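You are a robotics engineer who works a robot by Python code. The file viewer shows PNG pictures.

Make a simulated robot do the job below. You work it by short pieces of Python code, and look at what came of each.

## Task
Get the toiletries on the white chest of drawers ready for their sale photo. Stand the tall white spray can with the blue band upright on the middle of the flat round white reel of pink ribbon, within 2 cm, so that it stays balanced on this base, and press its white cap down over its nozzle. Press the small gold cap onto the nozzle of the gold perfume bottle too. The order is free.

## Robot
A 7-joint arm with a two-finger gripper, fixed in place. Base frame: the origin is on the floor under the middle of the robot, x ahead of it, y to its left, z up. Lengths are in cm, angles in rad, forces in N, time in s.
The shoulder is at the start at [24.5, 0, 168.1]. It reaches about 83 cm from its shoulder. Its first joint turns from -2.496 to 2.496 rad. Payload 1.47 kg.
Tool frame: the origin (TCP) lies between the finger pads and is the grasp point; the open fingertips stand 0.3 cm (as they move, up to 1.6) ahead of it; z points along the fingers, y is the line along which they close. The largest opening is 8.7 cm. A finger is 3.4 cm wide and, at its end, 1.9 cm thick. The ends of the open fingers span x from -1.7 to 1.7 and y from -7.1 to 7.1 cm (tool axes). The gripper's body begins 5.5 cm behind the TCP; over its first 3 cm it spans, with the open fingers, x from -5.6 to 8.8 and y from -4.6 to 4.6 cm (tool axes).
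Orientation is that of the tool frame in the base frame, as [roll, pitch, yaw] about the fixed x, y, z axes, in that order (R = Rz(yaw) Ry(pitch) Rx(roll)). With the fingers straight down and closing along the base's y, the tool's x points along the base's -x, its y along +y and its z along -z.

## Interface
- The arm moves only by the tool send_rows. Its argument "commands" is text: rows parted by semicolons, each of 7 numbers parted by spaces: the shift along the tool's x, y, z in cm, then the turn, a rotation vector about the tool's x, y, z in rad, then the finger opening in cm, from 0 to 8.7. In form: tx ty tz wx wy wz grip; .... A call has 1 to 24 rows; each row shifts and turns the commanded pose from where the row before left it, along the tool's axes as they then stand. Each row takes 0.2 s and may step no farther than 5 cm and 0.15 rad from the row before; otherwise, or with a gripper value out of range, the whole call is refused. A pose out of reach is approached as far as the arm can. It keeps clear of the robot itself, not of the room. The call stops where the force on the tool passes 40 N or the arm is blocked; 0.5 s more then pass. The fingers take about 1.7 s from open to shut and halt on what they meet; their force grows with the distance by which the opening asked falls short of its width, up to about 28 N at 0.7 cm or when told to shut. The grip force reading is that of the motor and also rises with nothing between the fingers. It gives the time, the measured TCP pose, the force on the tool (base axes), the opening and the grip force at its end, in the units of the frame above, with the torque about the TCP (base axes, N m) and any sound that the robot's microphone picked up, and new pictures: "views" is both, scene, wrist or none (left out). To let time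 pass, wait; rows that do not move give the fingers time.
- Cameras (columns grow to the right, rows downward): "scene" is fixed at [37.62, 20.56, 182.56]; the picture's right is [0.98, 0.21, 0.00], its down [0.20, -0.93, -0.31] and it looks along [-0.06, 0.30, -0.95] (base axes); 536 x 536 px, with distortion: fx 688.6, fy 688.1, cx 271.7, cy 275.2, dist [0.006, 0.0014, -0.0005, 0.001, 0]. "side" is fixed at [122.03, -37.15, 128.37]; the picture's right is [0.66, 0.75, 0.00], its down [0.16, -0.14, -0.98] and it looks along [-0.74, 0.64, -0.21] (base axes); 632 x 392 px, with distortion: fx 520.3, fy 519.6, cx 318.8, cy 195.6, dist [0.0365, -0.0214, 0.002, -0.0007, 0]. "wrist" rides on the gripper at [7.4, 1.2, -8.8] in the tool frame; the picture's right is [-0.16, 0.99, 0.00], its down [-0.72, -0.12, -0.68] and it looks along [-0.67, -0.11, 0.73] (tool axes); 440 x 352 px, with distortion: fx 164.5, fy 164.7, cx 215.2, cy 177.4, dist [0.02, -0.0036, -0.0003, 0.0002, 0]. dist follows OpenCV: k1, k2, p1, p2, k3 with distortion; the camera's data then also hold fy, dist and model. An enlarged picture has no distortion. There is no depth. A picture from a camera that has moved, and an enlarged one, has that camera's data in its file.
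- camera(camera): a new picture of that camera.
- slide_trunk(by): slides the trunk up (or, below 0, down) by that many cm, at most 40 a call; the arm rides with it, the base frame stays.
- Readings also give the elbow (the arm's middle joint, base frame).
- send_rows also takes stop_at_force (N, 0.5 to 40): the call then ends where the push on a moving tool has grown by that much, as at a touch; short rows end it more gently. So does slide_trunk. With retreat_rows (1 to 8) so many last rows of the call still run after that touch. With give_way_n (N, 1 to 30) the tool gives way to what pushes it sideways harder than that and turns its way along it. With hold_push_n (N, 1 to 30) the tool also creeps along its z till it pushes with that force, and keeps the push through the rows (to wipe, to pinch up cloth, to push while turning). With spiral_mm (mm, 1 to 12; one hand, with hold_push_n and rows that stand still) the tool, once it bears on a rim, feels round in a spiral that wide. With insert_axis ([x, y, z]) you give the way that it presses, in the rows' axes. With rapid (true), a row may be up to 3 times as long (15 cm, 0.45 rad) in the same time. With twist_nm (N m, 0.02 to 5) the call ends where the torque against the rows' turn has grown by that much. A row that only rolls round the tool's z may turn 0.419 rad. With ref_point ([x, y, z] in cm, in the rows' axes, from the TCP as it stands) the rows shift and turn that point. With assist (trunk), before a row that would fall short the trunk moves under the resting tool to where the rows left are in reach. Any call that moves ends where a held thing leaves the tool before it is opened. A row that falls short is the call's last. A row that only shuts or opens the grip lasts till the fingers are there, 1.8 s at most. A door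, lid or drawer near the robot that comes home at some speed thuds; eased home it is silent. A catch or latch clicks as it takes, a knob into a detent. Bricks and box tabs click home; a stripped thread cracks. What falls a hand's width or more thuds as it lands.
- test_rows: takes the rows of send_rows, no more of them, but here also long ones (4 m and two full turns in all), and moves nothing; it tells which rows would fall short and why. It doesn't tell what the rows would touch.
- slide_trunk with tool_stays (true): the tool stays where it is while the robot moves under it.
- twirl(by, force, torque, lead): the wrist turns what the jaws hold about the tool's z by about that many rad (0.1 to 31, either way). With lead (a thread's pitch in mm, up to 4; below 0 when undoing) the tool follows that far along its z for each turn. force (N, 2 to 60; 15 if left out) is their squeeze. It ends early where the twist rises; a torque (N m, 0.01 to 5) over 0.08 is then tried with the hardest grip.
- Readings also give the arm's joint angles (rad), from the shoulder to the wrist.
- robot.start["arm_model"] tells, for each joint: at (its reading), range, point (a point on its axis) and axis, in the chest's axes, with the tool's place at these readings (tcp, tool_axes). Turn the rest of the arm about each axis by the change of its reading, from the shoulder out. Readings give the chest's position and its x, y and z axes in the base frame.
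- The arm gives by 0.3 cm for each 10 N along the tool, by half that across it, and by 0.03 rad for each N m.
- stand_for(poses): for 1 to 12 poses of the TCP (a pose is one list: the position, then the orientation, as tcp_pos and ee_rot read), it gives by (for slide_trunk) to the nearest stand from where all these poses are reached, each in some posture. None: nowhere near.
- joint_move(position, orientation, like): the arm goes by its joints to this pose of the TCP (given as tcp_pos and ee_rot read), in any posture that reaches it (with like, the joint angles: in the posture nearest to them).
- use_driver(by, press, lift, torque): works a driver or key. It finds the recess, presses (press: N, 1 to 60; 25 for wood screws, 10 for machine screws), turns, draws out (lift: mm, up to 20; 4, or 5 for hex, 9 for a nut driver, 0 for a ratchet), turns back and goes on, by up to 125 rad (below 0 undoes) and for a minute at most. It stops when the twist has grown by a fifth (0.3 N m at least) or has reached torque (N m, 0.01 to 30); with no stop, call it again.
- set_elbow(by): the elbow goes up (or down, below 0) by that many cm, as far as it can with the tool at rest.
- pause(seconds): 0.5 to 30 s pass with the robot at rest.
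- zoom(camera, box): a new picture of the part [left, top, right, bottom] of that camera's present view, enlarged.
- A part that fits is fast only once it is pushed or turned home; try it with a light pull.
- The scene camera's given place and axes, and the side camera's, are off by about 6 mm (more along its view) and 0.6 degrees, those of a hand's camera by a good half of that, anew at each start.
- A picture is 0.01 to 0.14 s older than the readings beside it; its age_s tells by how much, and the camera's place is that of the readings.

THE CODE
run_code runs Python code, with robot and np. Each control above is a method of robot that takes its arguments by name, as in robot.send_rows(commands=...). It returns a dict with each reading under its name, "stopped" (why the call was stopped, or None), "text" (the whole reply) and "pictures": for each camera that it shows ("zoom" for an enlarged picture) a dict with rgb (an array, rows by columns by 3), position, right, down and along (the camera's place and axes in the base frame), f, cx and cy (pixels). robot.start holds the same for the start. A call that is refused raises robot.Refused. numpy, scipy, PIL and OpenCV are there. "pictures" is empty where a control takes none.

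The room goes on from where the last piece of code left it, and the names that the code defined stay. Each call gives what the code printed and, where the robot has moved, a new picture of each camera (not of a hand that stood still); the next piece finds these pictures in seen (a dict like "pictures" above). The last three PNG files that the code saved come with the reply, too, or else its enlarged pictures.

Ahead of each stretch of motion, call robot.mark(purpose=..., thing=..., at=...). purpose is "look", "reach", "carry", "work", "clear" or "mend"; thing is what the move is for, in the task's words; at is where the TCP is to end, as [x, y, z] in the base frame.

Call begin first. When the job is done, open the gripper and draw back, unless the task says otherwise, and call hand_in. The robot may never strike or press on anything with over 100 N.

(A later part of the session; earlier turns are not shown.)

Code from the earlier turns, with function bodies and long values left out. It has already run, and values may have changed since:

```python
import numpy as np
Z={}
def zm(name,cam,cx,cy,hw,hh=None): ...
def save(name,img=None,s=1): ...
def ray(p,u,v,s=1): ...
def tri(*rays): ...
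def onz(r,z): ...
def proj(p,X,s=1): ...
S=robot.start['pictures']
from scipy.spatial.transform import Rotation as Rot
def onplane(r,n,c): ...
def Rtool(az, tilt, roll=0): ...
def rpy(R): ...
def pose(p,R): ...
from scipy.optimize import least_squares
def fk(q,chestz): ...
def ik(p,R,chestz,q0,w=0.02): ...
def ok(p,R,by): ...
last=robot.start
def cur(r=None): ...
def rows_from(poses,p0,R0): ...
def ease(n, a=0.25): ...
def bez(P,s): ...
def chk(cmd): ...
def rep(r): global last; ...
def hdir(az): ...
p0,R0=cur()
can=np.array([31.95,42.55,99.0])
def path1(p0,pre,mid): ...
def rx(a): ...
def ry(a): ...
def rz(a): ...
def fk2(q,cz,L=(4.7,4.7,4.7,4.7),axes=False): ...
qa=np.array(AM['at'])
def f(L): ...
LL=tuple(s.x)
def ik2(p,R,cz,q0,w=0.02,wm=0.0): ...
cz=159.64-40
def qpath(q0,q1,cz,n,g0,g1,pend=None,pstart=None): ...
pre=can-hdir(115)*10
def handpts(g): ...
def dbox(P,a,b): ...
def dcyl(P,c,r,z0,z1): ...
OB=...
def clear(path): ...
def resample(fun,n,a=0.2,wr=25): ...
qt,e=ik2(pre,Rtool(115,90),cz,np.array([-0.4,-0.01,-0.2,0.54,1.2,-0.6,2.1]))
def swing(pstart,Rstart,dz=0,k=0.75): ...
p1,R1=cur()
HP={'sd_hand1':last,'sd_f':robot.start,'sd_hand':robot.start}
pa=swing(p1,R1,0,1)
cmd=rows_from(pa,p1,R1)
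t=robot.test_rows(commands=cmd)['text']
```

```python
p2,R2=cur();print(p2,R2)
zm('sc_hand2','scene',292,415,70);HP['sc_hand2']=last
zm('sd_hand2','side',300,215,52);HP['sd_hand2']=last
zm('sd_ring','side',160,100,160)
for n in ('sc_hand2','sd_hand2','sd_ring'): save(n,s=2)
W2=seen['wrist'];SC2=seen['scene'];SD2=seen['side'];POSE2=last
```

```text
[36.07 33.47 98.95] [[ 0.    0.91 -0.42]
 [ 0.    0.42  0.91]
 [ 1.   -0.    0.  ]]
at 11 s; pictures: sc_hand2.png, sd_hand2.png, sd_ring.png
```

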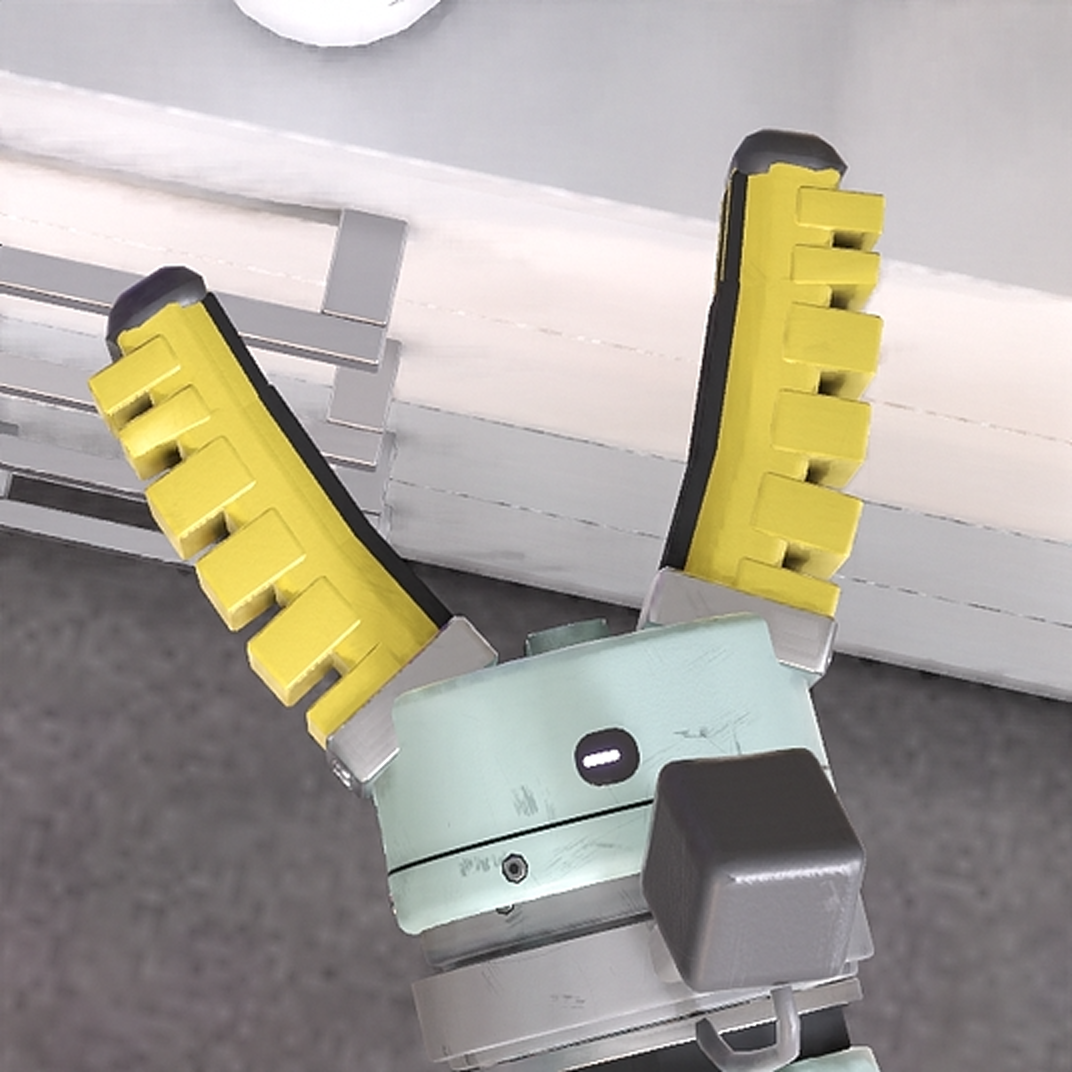

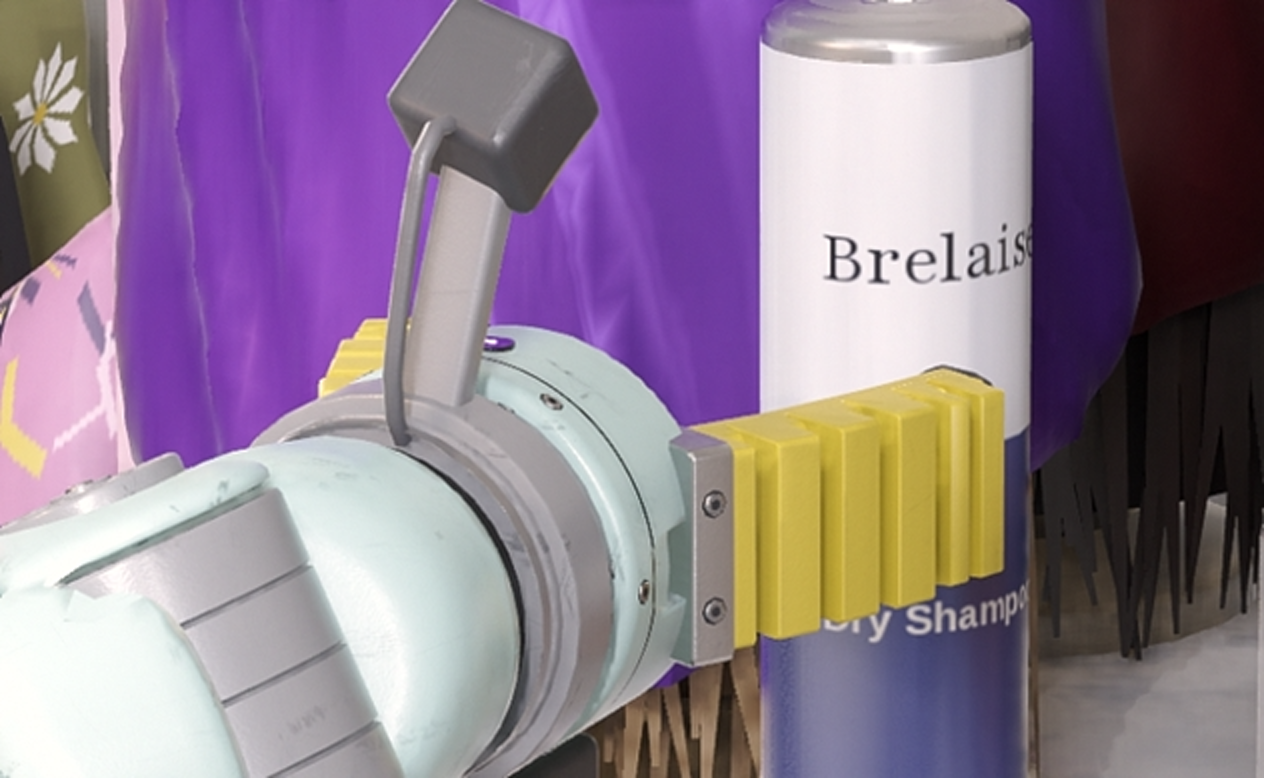

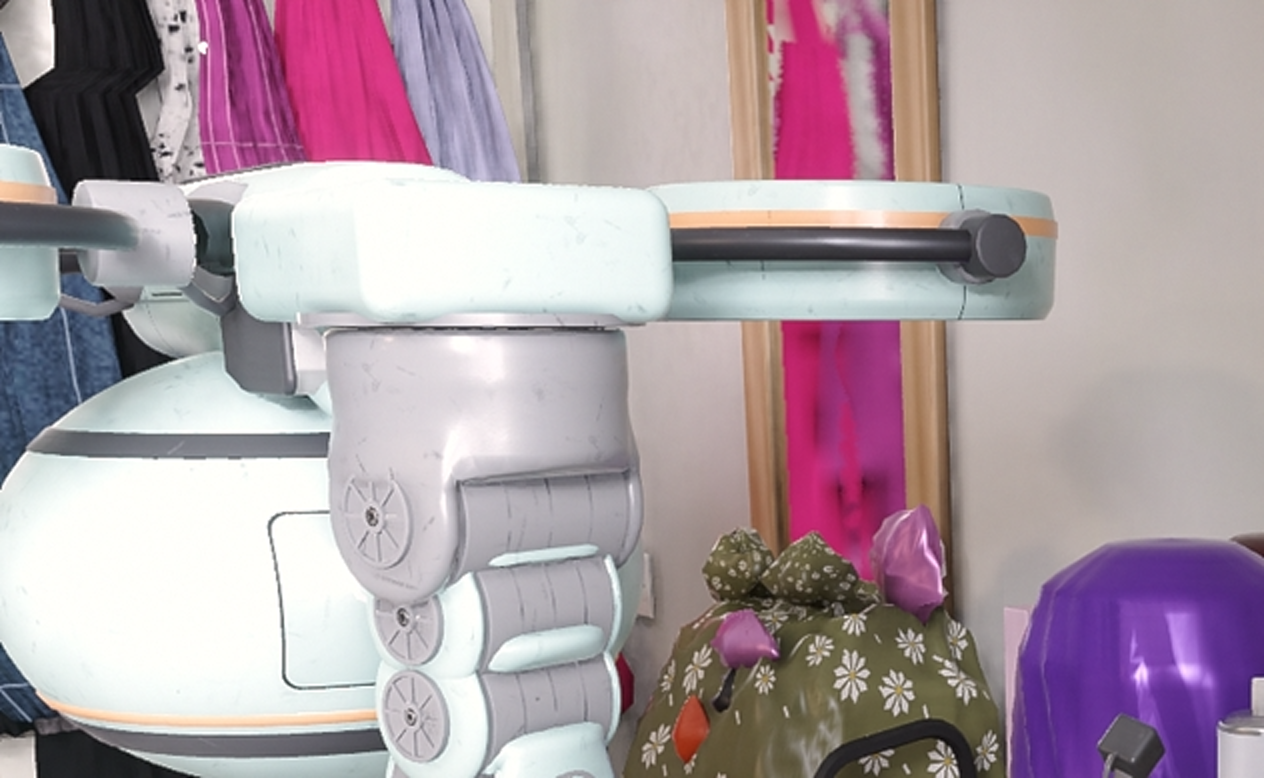

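```python
X,e=tri(ray(SC2,176,378),ray(Z['sd_ring'],1002,245,2));print('pivot',X,e)
print('ring bottom/top',[onplane(ray(Z['sd_ring'],962,v,2),[0,1,0],X[1]) for v in (319,184)])
for zz in (128.3,133,136):
    pts=np.array([onz(ray(SC2,u,v),zz)[:2] for u,v in [(2,179),(50,193),(90,222),(118,265),(135,320),(123,400),(85,452),(5,497)]])
    s=least_squares(lambda c:np.hypot(*(pts-c[:2]).T)-c[2],[15,30,12]);print(zz,s.x,s.fun,pts[:4])
# wig profile from side silhouette, in the plane through its axis
n=np.array([-0.777,0.63,0]);wc=np.array([15.2,49.4,0]);tt=np.array([0.63,0.777,0])
for u,v in [(298,48),(240,52),(212,58),(157,97),(135,160),(125,260),(122,350),(145,435),(365,55),(428,92),(455,150),(465,260),(472,330)]:
    q=onplane(ray(Z['sd_clut'],u,v,2),n,n@wc);print('wig r %.1f z %.1f'%((q-wc)@tt,q[2]))
print('pink top',tri(ray(S['scene'],22,203),ray(Z['sd_clut'],130,123,2)))
zm('wr2_can','wrist',210,50,50);zm('wr2_reel','wrist',372,218,45);zm('wr2_canb','wrist',235,165,70)
for n_ in ('wr2_can','wr2_reel','wr2_canb'): HP[n_]=last;save(n_,s=2)
```

```text
pivot [ 28.81  26.95 132.  ] [array([-0.19, -0.28, -0.  ]), array([0.19, 0.28, 0.  ])]
ring bottom/top [array([ 24.14,  26.95, 128.14]), array([ 24.54,  26.95, 135.32])]
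128.3 [10.93 27.59 13.62] [ 0.23  0.04 -0.18 -0.36 -0.01  0.4   0.22 -0.34] [[ 9.31 41.35]
 [13.78 40.95]
 [17.92 39.08]
 [21.3  35.85]]
133 [13.24 26.98 12.44] [ 0.21  0.03 -0.16 -0.33 -0.01  0.36  0.2  -0.31] [[11.77 39.55]
 [15.85 39.18]
 [19.63 37.47]
 [22.72 34.53]]
136 [14.72 26.59 11.69] [ 0.2   0.03 -0.15 -0.31 -0.01  0.34  0.19 -0.29] [[13.33 38.4 ]
 [17.17 38.05]
 [20.72 36.45]
 [23.62 33.68]]
wig r -0.1 z 113.6
wig r -3.8 z 113.4
wig r -5.5 z 113.0
wig r -9.0 z 110.6
wig r -10.5 z 106.6
wig r -11.3 z 100.1
wig r -11.7 z 94.1
wig r -10.3 z 88.4
wig r 4.1 z 113.2
wig r 8.1 z 110.8
wig r 9.8 z 107.1
wig r 10.5 z 99.9
wig r 11.0 z 95.3
pink top (array([  1.62,  46.33, 107.73]), [array([-0.29, -0.42, -0.01]), array([0.29, 0.42, 0.01])])
at 11 s; pictures: wr2_can.png, wr2_reel.png, wr2_canb.png
```

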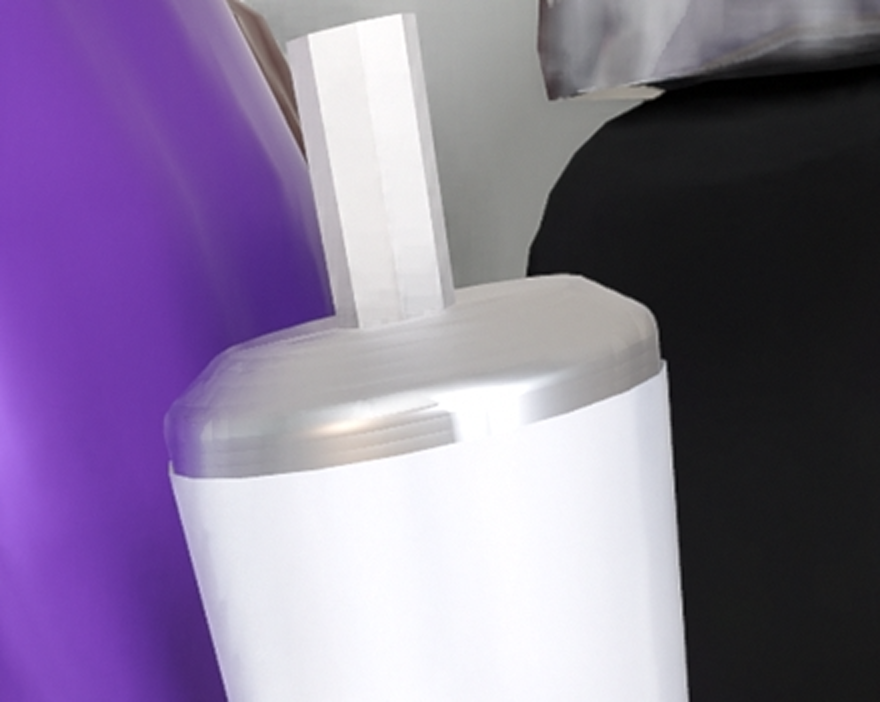

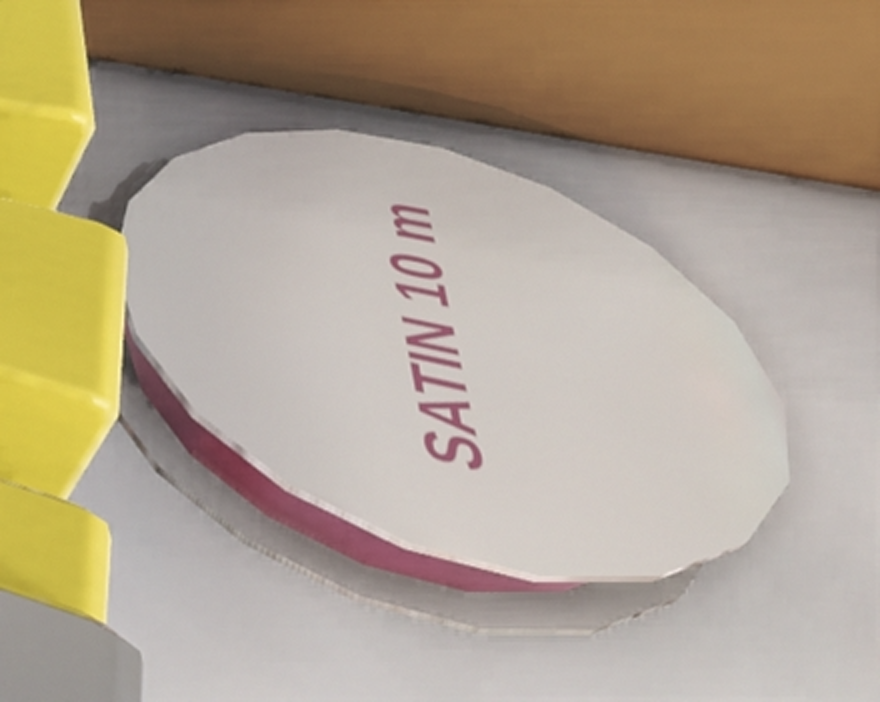

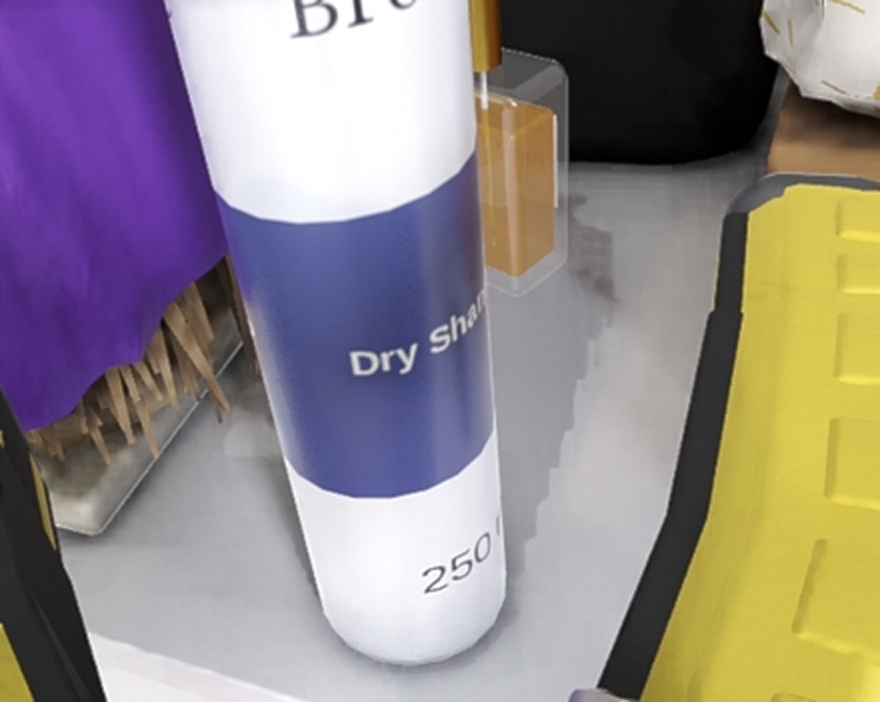

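```python
HP['wr0']=robot.start
CAMOF=lambda n:{'sc':'scene','sd':'side','wr':'wrist'}[n[:2]]
# observations: (image, scale, u, v, point)
OBS=[('sc_can',2,535,245,'noz_can'),('sd_cantop',2,628,132,'noz_can'),('wr2_can',2,350.5,27,'noz_can'),
('sc_perf',2,545,340,'noz_perf'),('sd_perf',2,639,92,'noz_perf'),
('sc_gold',2,230,429,'gold'),('sd_caps',2,213,100,'gold'),
('sc_gold',2,774,601,'reel'),('sd_caps',2,544,361,'reel'),
('sc_gold',2,785,528,'zero'),('sd_caps',2,581,346,'zero'),('wr0',2,533,264,'zero'),('wr2_reel',2,421,258,'zero'),
('sc_white',2,584,497,'white'),('sd_caps',2,989,377,'white'),('wr0',2,447,569,'white'),
('z2',1,526,484,'corner'),('wr0',2,217,678,'corner')]
HOBS=[('sd_f',2,338,122,('f',1,-1)),('sd_f',2,410,116,('f',-1,-1)),('sd_hand1',1,203,171,('f',1,-1)),('sd_hand1',1,233,187,('f',-1,-1)),('sd_hand2',2,713,503,('f',1,1)),('sd_hand2',2,713,610,('f',-1,1)),
('sd_hand',2,511,263,('b',270)),('sd_hand',2,651,259,('b',210)),('sd_hand1',1,219,123,('b',270)),('sd_hand1',1,314,137,('b',210)),('sd_hand2',2,551,402,('b',30)),('sd_hand2',2,645,591,('b',90)),('sc_hand2',2,514,868,('b',330))]
OBS=[o for o in OBS if o[4]!='corner']
# vertical axis observations: (image, scale, left px, right px, point)
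AOBS=[('wr2_can',2,(170,470),(667,360),'noz_can'),('wr2_canb',2,(287,460),(496,430),'noz_can'),('sd_cantop',2,(492,287),(765,286),'noz_can'),('sd_perf',2,(33,750),(296,750),'noz_can'),('sc_can',2,(329,800),(761,800),'noz_can')]
def cray(n,s,u,v,C,dp=None):
    o,d=ray(Z[n],u,v,s);c=CAMOF(n);x=C[c]
    if c=='wrist':
        p,R=cur(HP[n]);o=o+R@x[:3];d=Rot.from_rotvec(R@x[3:]).apply(d)
        if dp is not None: o=o+dp[:3];d=Rot.from_rotvec(dp[3:]).apply(d)
        return o,d
    return o+x[:3],Rot.from_rotvec(x[3:]).apply(d)
def hpt(k,h):
    if k[0]=='f': return np.array([k[1]*h[0],k[2]*h[1],h[2]])
    if k[0]=='p': return np.array(k[1],float)
    a=np.radians(k[1]);return np.array([h[3]*np.cos(a),h[3]*np.sin(a),h[4]])
PT={'noz_can':[31.94,42.56,107.2],'noz_perf':[29.12,58.77,93.24],'gold':[42.6,45.48,86.62],'reel':[51.17,45.27,84.06],'zero':[51,46.3,84.06],'white':[61.25,44.93,87.02]}
def bundle(verbose=True):
    global C,PT,H
    names=sorted({o[4] for o in OBS});ids=sorted({HP[o[0]]['clock'] for o in OBS+HOBS+AOBS if o[0] in HP})
    def un(x):
        C={'scene':x[0:6],'side':x[6:12],'wrist':x[12:18]};h=x[18:23];P={n:x[23+3*i:26+3*i] for i,n in enumerate(names)}
        k=23+3*len(names);D={c:x[k+6*i:k+6*i+6] for i,c in enumerate(ids)};return C,h,P,D
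    def f(x,show=False):
        C,h,P,D=un(x);r=[]
        dp=lambda n:D[HP[n]['clock']] if n in HP else None
        for n,s,u,v,k in OBS+HOBS:
            o,d=cray(n,s,u,v,C,dp(n))
            if isinstance(k,str): X=P[k]
            else:
                p,R=cur(HP[n]);X=p+dp(n)[:3]+Rot.from_rotvec(dp(n)[3:]).apply(R@hpt(k,h))
            e=np.cross(d,np.cross(X-o,d));sg=np.hypot(np.linalg.norm(X-o)*1.0/Z[n]['f'],0.015);r+=list(e/sg)
            if show: print(n,k,e)
        for n,s,a,b,k in AOBS:
            o,d1=cray(n,s,*a,C,dp(n));o,d2=cray(n,s,*b,C,dp(n))
            d=d1[:2]/np.linalg.norm(d1[:2])+d2[:2]/np.linalg.norm(d2[:2]);d/=np.linalg.norm(d);w=(P[k]-o)[:2]
            e=d[0]*w[1]-d[1]*w[0];r.append(e/0.035)
            if show: print(n,k,'axis %.3f'%e,'dia %.2f'%(np.linalg.norm(w)*np.linalg.norm(d1[:2]/np.linalg.norm(d1[:2])-d2[:2]/np.linalg.norm(d2[:2]))))
        for c,(a,b) in {'scene':(.55,.009),'side':(.55,.009),'wrist':(.3,.005)}.items(): r+=list(C[c][:3]/a)+list(C[c][3:]/b)
        for d in D.values(): r+=list(d[:3]/.04)+list(d[3:]/.001)
        return np.array(r)
    x0=np.r_[np.zeros(18),[.85,4.1,-7.2,3.6,-9.5],np.ravel([PT[n] for n in names]),np.zeros(6*len(ids))]
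    s=least_squares(f,x0,x_scale='jac');C,H,P,D=un(s.x);PT.update(P)
    if verbose: f(s.x,True)
    sd=np.sqrt(np.diag(np.linalg.inv(s.jac.T@s.jac)));_,hs,Ps,_=un(sd)
    print('cost',2*s.cost,'H',H,hs)
    for c in C: print(c,C[c][:3],np.degrees(C[c][3:]))
    for n in names: print(n,P[n],'+-',Ps[n])
bundle()
```

```text
sc_can noz_can [-0.01 -0.01 -0.  ]
sd_cantop noz_can [ 0.01  0.01 -0.01]
wr2_can noz_can [0.   0.   0.01]
sc_perf noz_perf [-0. -0. -0.]
sd_perf noz_perf [0.01 0.01 0.  ]
sc_gold gold [-0. -0. -0.]
sd_caps gold [0. 0. 0.]
sc_gold reel [0.01 0.01 0.01]
sd_caps reel [-0.02 -0.02 -0.01]
sc_gold zero [ 0.01 -0.01 -0.  ]
sd_caps zero [0.01 0.02 0.02]
wr0 zero [-0.06  0.07  0.04]
wr2_reel zero [-0.03 -0.01 -0.02]
sc_white white [-0. -0. -0.]
sd_caps white [0.01 0.01 0.  ]
wr0 white [-0.03  0.   -0.01]
sd_f ('f', 1, -1) [-0.01 -0.01 -0.02]
sd_f ('f', -1, -1) [-0.01 -0.02 -0.03]
sd_hand1 ('f', 1, -1) [-0.02 -0.03  0.01]
sd_hand1 ('f', -1, -1) [-0.01 -0.04 -0.03]
sd_hand2 ('f', 1, 1) [-0.04 -0.06 -0.05]
sd_hand2 ('f', -1, 1) [-0.03 -0.06 -0.04]
sd_hand ('b', 270) [0.03 0.04 0.05]
sd_hand ('b', 210) [0.04 0.05 0.05]
sd_hand1 ('b', 270) [0.02 0.03 0.01]
sd_hand1 ('b', 210) [0.02 0.05 0.02]
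sd_hand2 ('b', 30) [0.01 0.02 0.02]
sd_hand2 ('b', 90) [0.01 0.05 0.06]
sc_hand2 ('b', 330) [-0.    0.03  0.  ]
wr2_can noz_can axis 0.007 dia 5.28
wr2_canb noz_can axis -0.008 dia 5.20
sd_cantop noz_can axis 0.001 dia 5.25
sd_perf noz_can axis -0.012 dia 5.24
sc_can noz_can axis 0.010 dia 5.27
cost 51.1327456006196 H [ 0.93  3.67 -7.06  3.46 -8.98] [0.02 0.03 0.06 0.03 0.06]
scene [-0.76  0.14 -0.55] [-0.37 -0.32  0.19]
side [-0.59  0.77  0.04] [ 0.04 -0.03  0.19]
wrist [ 0.08 -0.51 -0.23] [-0.31  0.37  0.39]
gold [42.42 44.95 87.06] +- [0.08 0.09 0.09]
noz_can [ 31.76  42.14 107.39] +- [0.08 0.09 0.08]
noz_perf [29.04 58.04 93.61] +- [0.11 0.13 0.14]
reel [50.93 44.75 84.53] +- [0.08 0.09 0.09]
white [60.87 44.52 87.43] +- [0.08 0.09 0.08]
zero [50.91 45.84 84.55] +- [0.08 0.09 0.08]
at 11 s; pictures: none, as the robot has not moved
```

```python
zm('wr2_fl','wrist',145,205,60);zm('wr2_fr','wrist',302,185,60)
for n_ in ('wr2_fl','wr2_fr'): HP[n_]=last;save(n_,s=2)
```

```text
at 11 s; pictures: wr2_fl.png, wr2_fr.png
```

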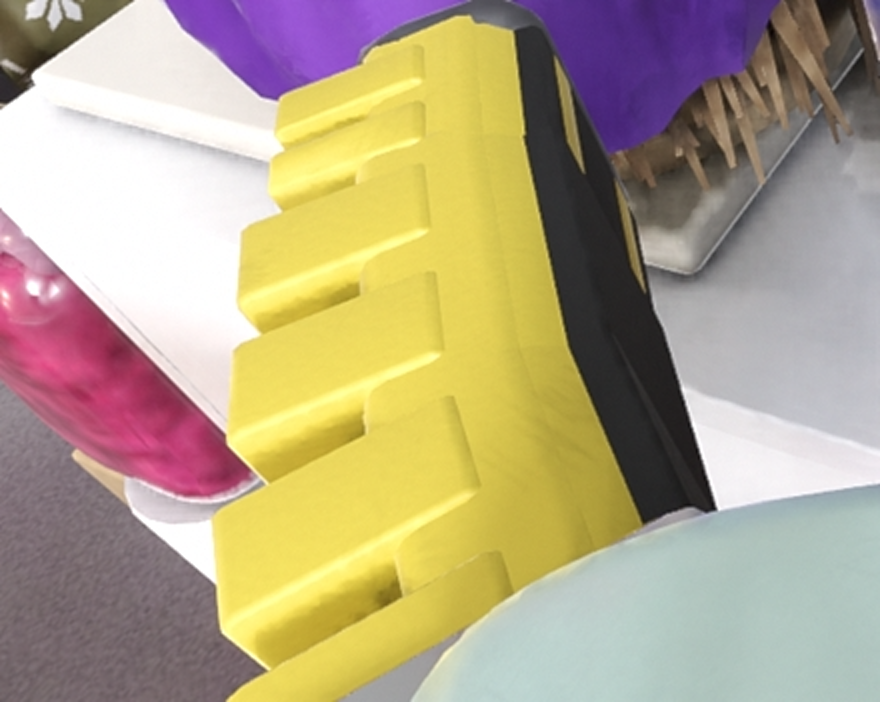

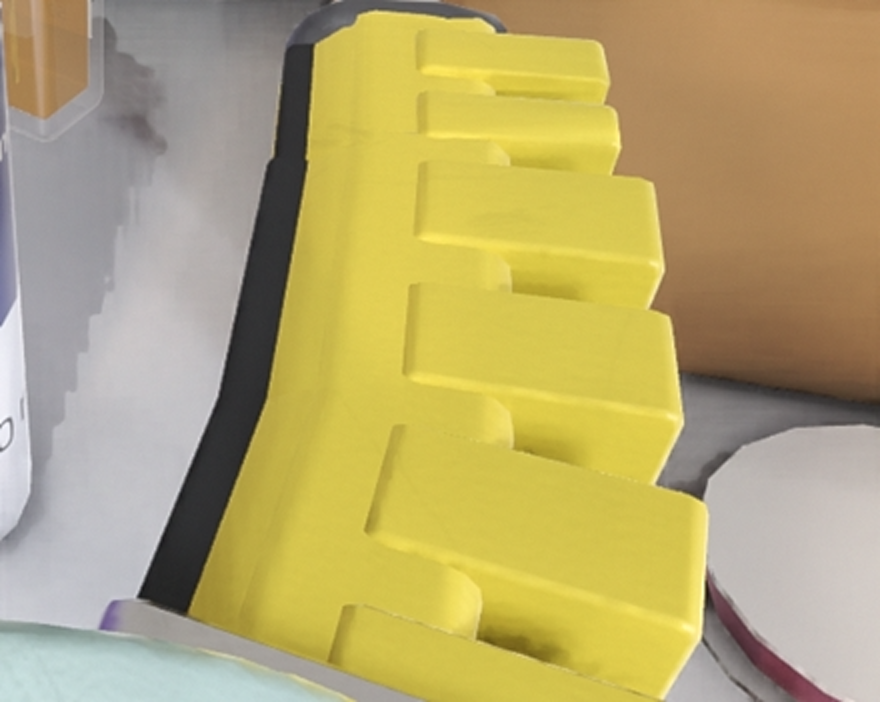

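```python
SYM={'tip7':[1.4,4.6,.6],'rib7':[1.7,5.1,-4.7],'scr':[.9,3.7,-7.1]}
HOBS=[o for o in HOBS]+[('wr2_fl',2,515,31,('s','tip7',-1)),('wr2_fr',2,314,44,('s','tip7',1)),('sc_hand2',2,201,304,('s','tip7',-1)),('sc_hand2',2,747,176,('s','tip7',1)),
('wr2_fl',2,214,513,('s','rib7',-1)),('wr2_fr',2,706,500,('s','rib7',1)),('sc_hand2',2,246,642,('s','rib7',-1)),('sc_hand2',2,863,501,('s','rib7',1)),('sd_hand2',2,819,432,('s','rib7',1))]
def bundle(verbose=True):
    global C,PT,H,DP
    names=sorted({o[4] for o in OBS+AOBS});sy=sorted({o[4][1] for o in HOBS if o[4][0]=='s'})
    ids=sorted({HP[o[0]]['clock'] for o in OBS+HOBS+AOBS if o[0] in HP});alln=names+sy
    def un(x):
        C={'scene':x[0:6],'side':x[6:12],'wrist':x[12:18]};h=x[18:23];P={n:x[23+3*i:26+3*i] for i,n in enumerate(alln)}
        k=23+3*len(alln);D={c:x[k+6*i:k+6*i+6] for i,c in enumerate(ids)};return C,h,P,D
    def f(x,show=False):
        C,h,P,D=un(x);r=[]
        dp=lambda n:D[HP[n]['clock']] if n in HP else None
        for n,s,u,v,k in OBS+HOBS:
            o,d=cray(n,s,u,v,C,dp(n));s0=0.02
            if isinstance(k,str): X=P[k]
            else:
                t=P[k[1]]*[1,k[2],1] if k[0]=='s' else hpt(k,h);s0=0.04
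                p,R=cur(HP[n]);X=p+dp(n)[:3]+Rot.from_rotvec(dp(n)[3:]).apply(R@t)
            e=np.cross(d,np.cross(X-o,d));sg=np.hypot(np.linalg.norm(X-o)*1.0/Z[n]['f'],s0);r+=list(e/sg)
            if show and np.linalg.norm(e)>0.05: print(n,k,e)
        for n,s,a,b,k in AOBS:
            o,d1=cray(n,s,*a,C,dp(n));o,d2=cray(n,s,*b,C,dp(n))
            d=d1[:2]/np.linalg.norm(d1[:2])+d2[:2]/np.linalg.norm(d2[:2]);d/=np.linalg.norm(d);w=(P[k]-o)[:2]
            e=d[0]*w[1]-d[1]*w[0];r.append(e/0.035)
            if show: print(n,k,'axis %.3f'%e,'dia %.2f'%(np.linalg.norm(w)*np.linalg.norm(d1[:2]/np.linalg.norm(d1[:2])-d2[:2]/np.linalg.norm(d2[:2]))))
        for c,(a,b) in {'scene':(.55,.009),'side':(.55,.009),'wrist':(.3,.005)}.items(): r+=list(C[c][:3]/a)+list(C[c][3:]/b)
        for d in D.values(): r+=list(d[:3]/.05)+list(d[3:]/.0015)
        return np.r_[r,(x-x0)*0.01]
    x0=np.r_[np.zeros(18),[.85,4.1,-7.2,3.6,-9.5],np.ravel([PT[n] for n in names]+[SYM[n] for n in sy]),np.zeros(6*len(ids))]
    s=least_squares(f,x0,x_scale='jac');C,H,P,DP=un(s.x)
    for n in names: PT[n]=P[n]
    if verbose: f(s.x,True)
    sd=np.sqrt(np.diag(np.linalg.inv(s.jac.T@s.jac)));_,hs,Ps,_=un(sd)
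    print('cost',2*s.cost,'H',H,hs)
    for c in C: print(c,C[c][:3],np.degrees(C[c][3:]))
    for n in alln: print(n,P[n],'+-',Ps[n])
    for c in DP: print('pose',c,DP[c][:3],np.degrees(DP[c][3:]))
bundle()
print(R2.T@(PT['noz_can']-p2))
```

```text
wr0 zero [-0.06  0.09  0.05]
wr2_reel zero [-0.02 -0.04 -0.04]
wr0 white [-0.01 -0.05 -0.04]
sd_hand1 ('f', 1, -1) [-0.03 -0.04  0.01]
sd_hand1 ('f', -1, -1) [-0.02 -0.05 -0.02]
sd_hand2 ('f', 1, 1) [-0.04 -0.07 -0.05]
sd_hand2 ('f', -1, 1) [-0.04 -0.07 -0.04]
sd_hand ('b', 270) [0.03 0.04 0.04]
sd_hand ('b', 210) [0.04 0.06 0.04]
sd_hand1 ('b', 210) [0.03 0.06 0.03]
sd_hand2 ('b', 90) [0.   0.03 0.06]
sc_hand2 ('b', 330) [-0.06  0.03  0.  ]
sc_hand2 ('s', 'rib7', -1) [ 0.05 -0.04 -0.  ]
wr2_can noz_can axis 0.014 dia 5.23
wr2_canb noz_can axis -0.018 dia 5.18
sd_cantop noz_can axis 0.000 dia 5.25
sd_perf noz_can axis 0.002 dia 5.24
sc_can noz_can axis 0.002 dia 5.26
cost 43.0732400024674 H [ 0.93  3.69 -7.04  3.47 -8.97] [0.03 0.04 0.07 0.04 0.07]
scene [-0.65 -0.04 -0.55] [-0.24 -0.28  0.05]
side [-0.61  0.53 -0.09] [0.13 0.02 0.06]
wrist [ 0.29 -0.4  -0.08] [-0.3  -0.03  0.41]
gold [42.52 44.99 87.1 ] +- [0.07 0.1  0.1 ]
noz_can [ 31.87  42.16 107.45] +- [0.07 0.1  0.08]
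noz_perf [29.17 58.09 93.69] +- [0.09 0.14 0.14]
reel [51.02 44.77 84.57] +- [0.08 0.1  0.1 ]
white [60.97 44.52 87.46] +- [0.08 0.1  0.09]
zero [51.01 45.87 84.6 ] +- [0.07 0.1  0.09]
rib7 [ 1.78  4.79 -4.9 ] +- [0.06 0.03 0.08]
tip7 [1.48 4.35 0.34] +- [0.08 0.03 0.09]
pose 0.0 [-0.03 -0.01  0.02] [0.03 0.03 0.02]
pose 6.0 [ 0.   -0.01 -0.02] [ 0.01 -0.   -0.01]
pose 11.3 [0.04 0.02 0.  ] [-0.05  0.04  0.05]
[ 8.49 -0.14  9.65]
at 11 s; pictures: none, as the robot has not moved
```

```python
def line(p1,R1,g,n,a=0.25,via=None,start=None):
    p0,R0=start or cur();rv=Rot.from_matrix(R1@R0.T).as_rotvec()
    P=[p0]+list(via or [])+[p1]
    return resample(lambda s:(bez(P,s),Rot.from_rotvec(rv*s).as_matrix()@R0,g),n,a)
def go(path,test=True,**kw):
    cmd=rows_from(path,*cur());chk(cmd)
    if test:
        t=robot.test_rows(commands=cmd)['text']
        if not t.startswith('every row'): print('NOT SENT',t);return None
    r=rep(robot.send_rows(commands=cmd,**kw));p,R=cur()
    print('err',p-path[-1][0],np.degrees(Rot.from_matrix(R@path[-1][1].T).as_rotvec()));return r
Rc=Rtool(115,90);gc=np.r_[PT['noz_can'][:2],99.0]+hdir(115)*0.2
robot.mark(purpose='reach',thing='tall white spray can',at=gc.tolist())
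pa=line(gc,Rc,7.0,8)+[(gc,Rc,7.0),(gc,Rc,4.4),(gc,Rc,4.4)]
go(pa)
zm('sc_g3','scene',268,312,60);zm('sd_g3','side',320,225,90);HP['sc_g3']=HP['sd_g3']=last;save('sc_g3',s=2);save('sd_g3',s=2)
```

```text
rows 11 max step 1.49 turn 0.000
clock: 14.9
tcp_pos: [31.98, 42.35, 99.02]
ee_rot: [1.072, -1.569, -2.204]
ft_force: [1.2, 0.6, -0.5]
mean force: [-0.12, 0.27, 0.08]
ft_torque: [0.08, -0.01, -0.04]
width: 5.23
grip_force: 25.8
joint angles: [-0.728, 0.031, -0.23, 0.503, 1.016, -0.503, 2.058]
elbow: [30.31, 13.25, 91.73]
joints allow a turn about the tool's z of: [1.222, -5.236]
trunk travel left (down, up): [-57.1, 66.9]
chest position: [0.02, 0.02, 119.66]
chest axes: [[1.0, 0.0, -0.0001], [0.0, 1.0, 0.0001], [0.0001, -0.0001, 1.0]]
err [0.19 0.01 0.02] [ 0.08 -0.06  0.14]
at 15 s; pictures: scene, wrist, side, sc_g3.png, sd_g3.png
```

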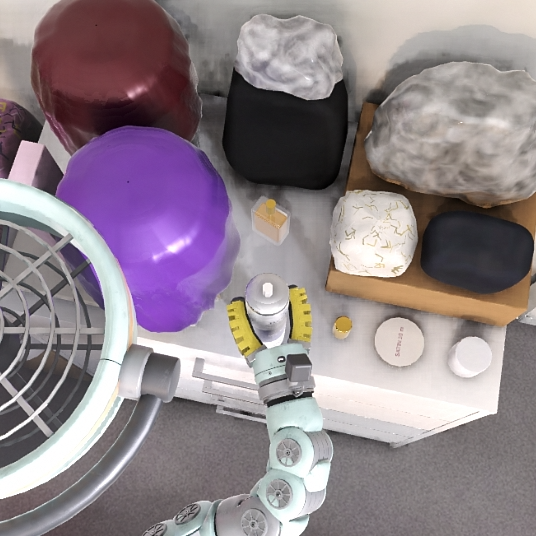

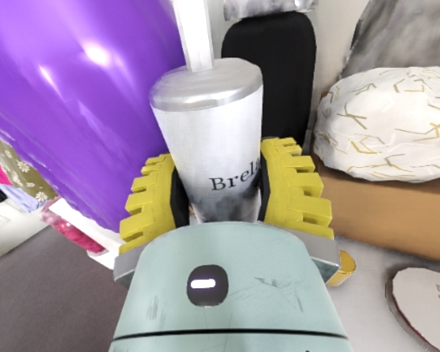

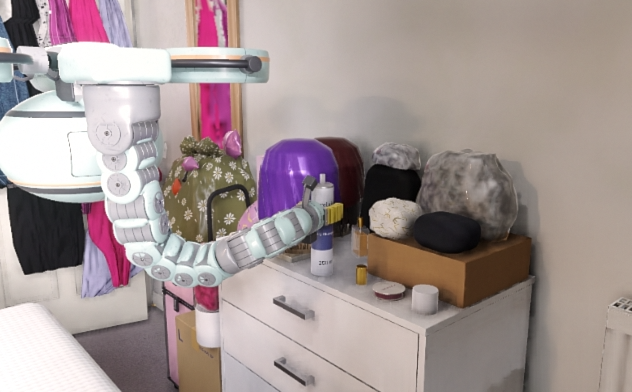

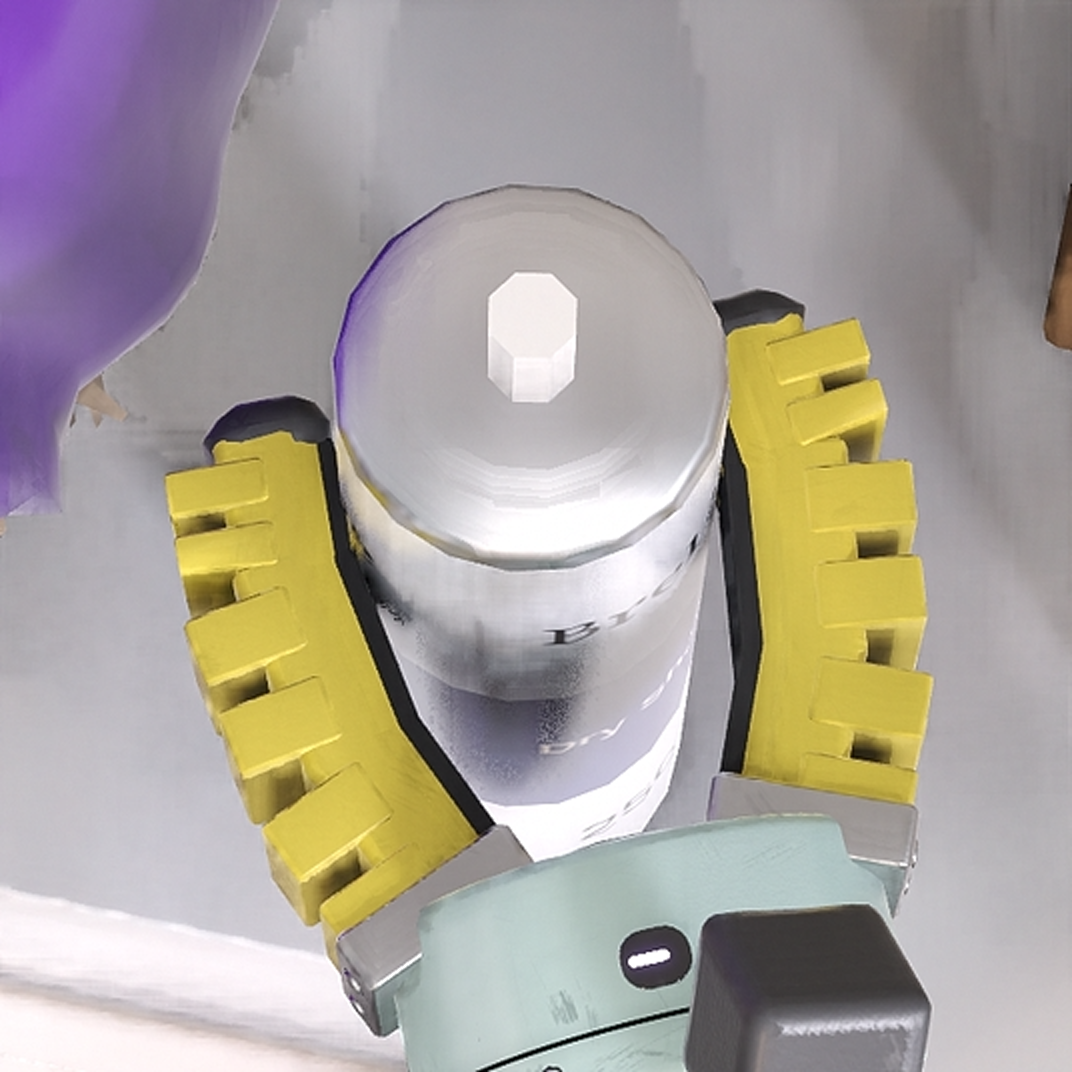

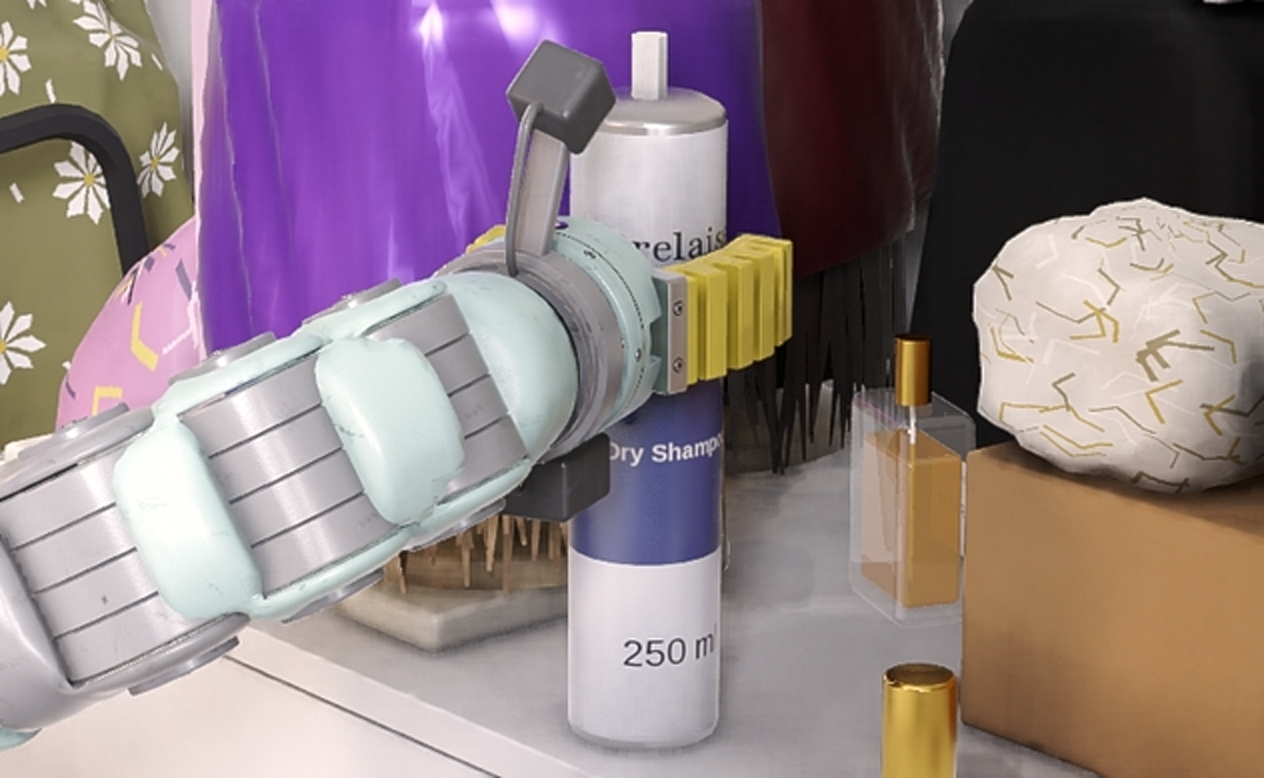

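```python
def cr(n,u,v,s=2): return cray(n,s,u,v,C)
X,e=tri(cr('sc_g3',532,314),cr('sd_g3',649,34));print('nozzle',X,e)
p3,R3=cur();off=R3.T@(X-p3);print(off)
TZ=82.85
OB.update({'chest':lambda P:dbox(P,[-10,37.9,0],[66.4,80,TZ]),'box':lambda P:dbox(P,[39,50.7,82],[66.1,78,93]),'pouch':lambda P:dbox(P,[38.4,49.9,93],[65,62,101]),
'wig':lambda P:dcyl(P,[15.4,48.4],11.8,82,113),'gold':lambda P:dcyl(P,PT['gold'],1.23,82,87.1),'white':lambda P:dcyl(P,PT['white'],2.67,82,87.5),'reel':lambda P:dcyl(P,PT['reel'],3.65,82,84.6),'perf':lambda P:dcyl(P,PT['noz_perf'],2.9,82,91.2)})
OB.pop('can')
Rr=Rtool(90,90);gr=np.r_[PT['reel'][:2],101.8]-Rr@np.array([0,0,off[2]])
pa=line(gr,Rr,4.4,20,via=[p3+[0,0,9.5],gr+[-0.5,-0.5,7]])
clear(pa)
for p,R,g in pa: print(p,'gap to gold: horiz %.1f vert %.1f'%(np.linalg.norm((p-PT['gold'])[:2])-3.85,p[2]-99+TZ-87.1))
robot.mark(purpose='carry',thing='tall white spray can',at=(gr-[0,0,1.1]).tolist())
go(pa)
def zat(n,X,hw):
    c=CAMOF(n);pp=last['pictures'][c] if c=='wrist' and c in last['pictures'] else (robot.camera(camera='wrist')['pictures']['wrist'] if c=='wrist' else S[c])
    u,v=proj(pp,X)[0];h,w=pp['rgb'].shape[:2];hh=hw*h/w
    zm(n,c,np.clip(u,hw,w-hw),np.clip(v,hh+.5,h-hh-.5),hw);HP[n]=last;save(n,s=2)
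zat('sd_h4',[51,44.8,97],110);zat('sc_h4',[51,44.8,100],55);zat('sd_h4b',[51,44.8,87],52)
```

```text
nozzle [ 32.17  42.13 107.49] [array([-0.01, -0.02, -0.  ]), array([0.01, 0.02, 0.  ])]
[ 8.47  0.09 -0.28]
{'box': (7.7, 0), 'pouch': (3.5, 19), 'wig': (2.1, 0)}
[31.99 42.35 99.41] gap to gold: horiz 7.0 vert -3.8
[ 32.07  42.36 100.11] gap to gold: horiz 6.9 vert -3.1
[ 32.31  42.39 101.09] gap to gold: horiz 6.7 vert -2.2
[ 32.85  42.45 102.28] gap to gold: horiz 6.1 vert -1.0
[ 33.78  42.57 103.5 ] gap to gold: horiz 5.2 vert 0.2
[ 34.96  42.71 104.5 ] gap to gold: horiz 4.0 vert 1.2
[ 36.29  42.87 105.28] gap to gold: horiz 2.7 vert 2.0
[ 37.73  43.05 105.87] gap to gold: horiz 1.3 vert 2.6
[ 39.23  43.24 106.29] gap to gold: horiz -0.1 vert 3.0
[ 40.77  43.44 106.54] gap to gold: horiz -1.5 vert 3.3
[ 42.32  43.64 106.65] gap to gold: horiz -2.5 vert 3.4
[ 43.88  43.85 106.6 ] gap to gold: horiz -2.1 vert 3.4
[ 45.41  44.06 106.4 ] gap to gold: horiz -0.8 vert 3.1
[ 46.9   44.28 106.01] gap to gold: horiz 0.6 vert 2.8
[ 48.3   44.49 105.43] gap to gold: horiz 2.0 vert 2.2
[ 49.55  44.69 104.59] gap to gold: horiz 3.2 vert 1.3
[ 50.38  44.85 103.66] gap to gold: horiz 4.0 vert 0.4
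[ 50.81  44.96 102.81] gap to gold: horiz 4.4 vert -0.4
[ 50.98  45.02 102.17] gap to gold: horiz 4.6 vert -1.1
[ 51.02  45.05 101.8 ] gap to gold: horiz 4.7 vert -1.5
rows 20 max step 1.57 turn 0.030
clock: 19.5
tcp_pos: [50.86, 44.96, 101.68]
ee_rot: [2.821, -1.567, 1.892]
ft_force: [-1.0, 0.2, -2.8]
ft_torque: [0.04, -0.01, 0.0]
width: 5.23
grip_force: 25.4
joint angles: [-0.517, 0.147, -0.183, 0.41, 0.937, -0.384, 2.131]
elbow: [39.21, 14.93, 94.37]
joints allow a turn about the tool's z of: [1.222, -5.236]
trunk travel left (down, up): [-57.1, 66.9]
chest position: [0.0, 0.0, 119.68]
chest axes: [[1.0, 0.0, -0.0002], [0.0, 1.0, -0.0002], [0.0002, 0.0002, 1.0]]
err [-0.16 -0.09 -0.12] [-0.21 -0.07  0.04]
at 20 s; pictures: scene, wrist, side, sd_h4.png, sc_h4.png, sd_h4b.png
```

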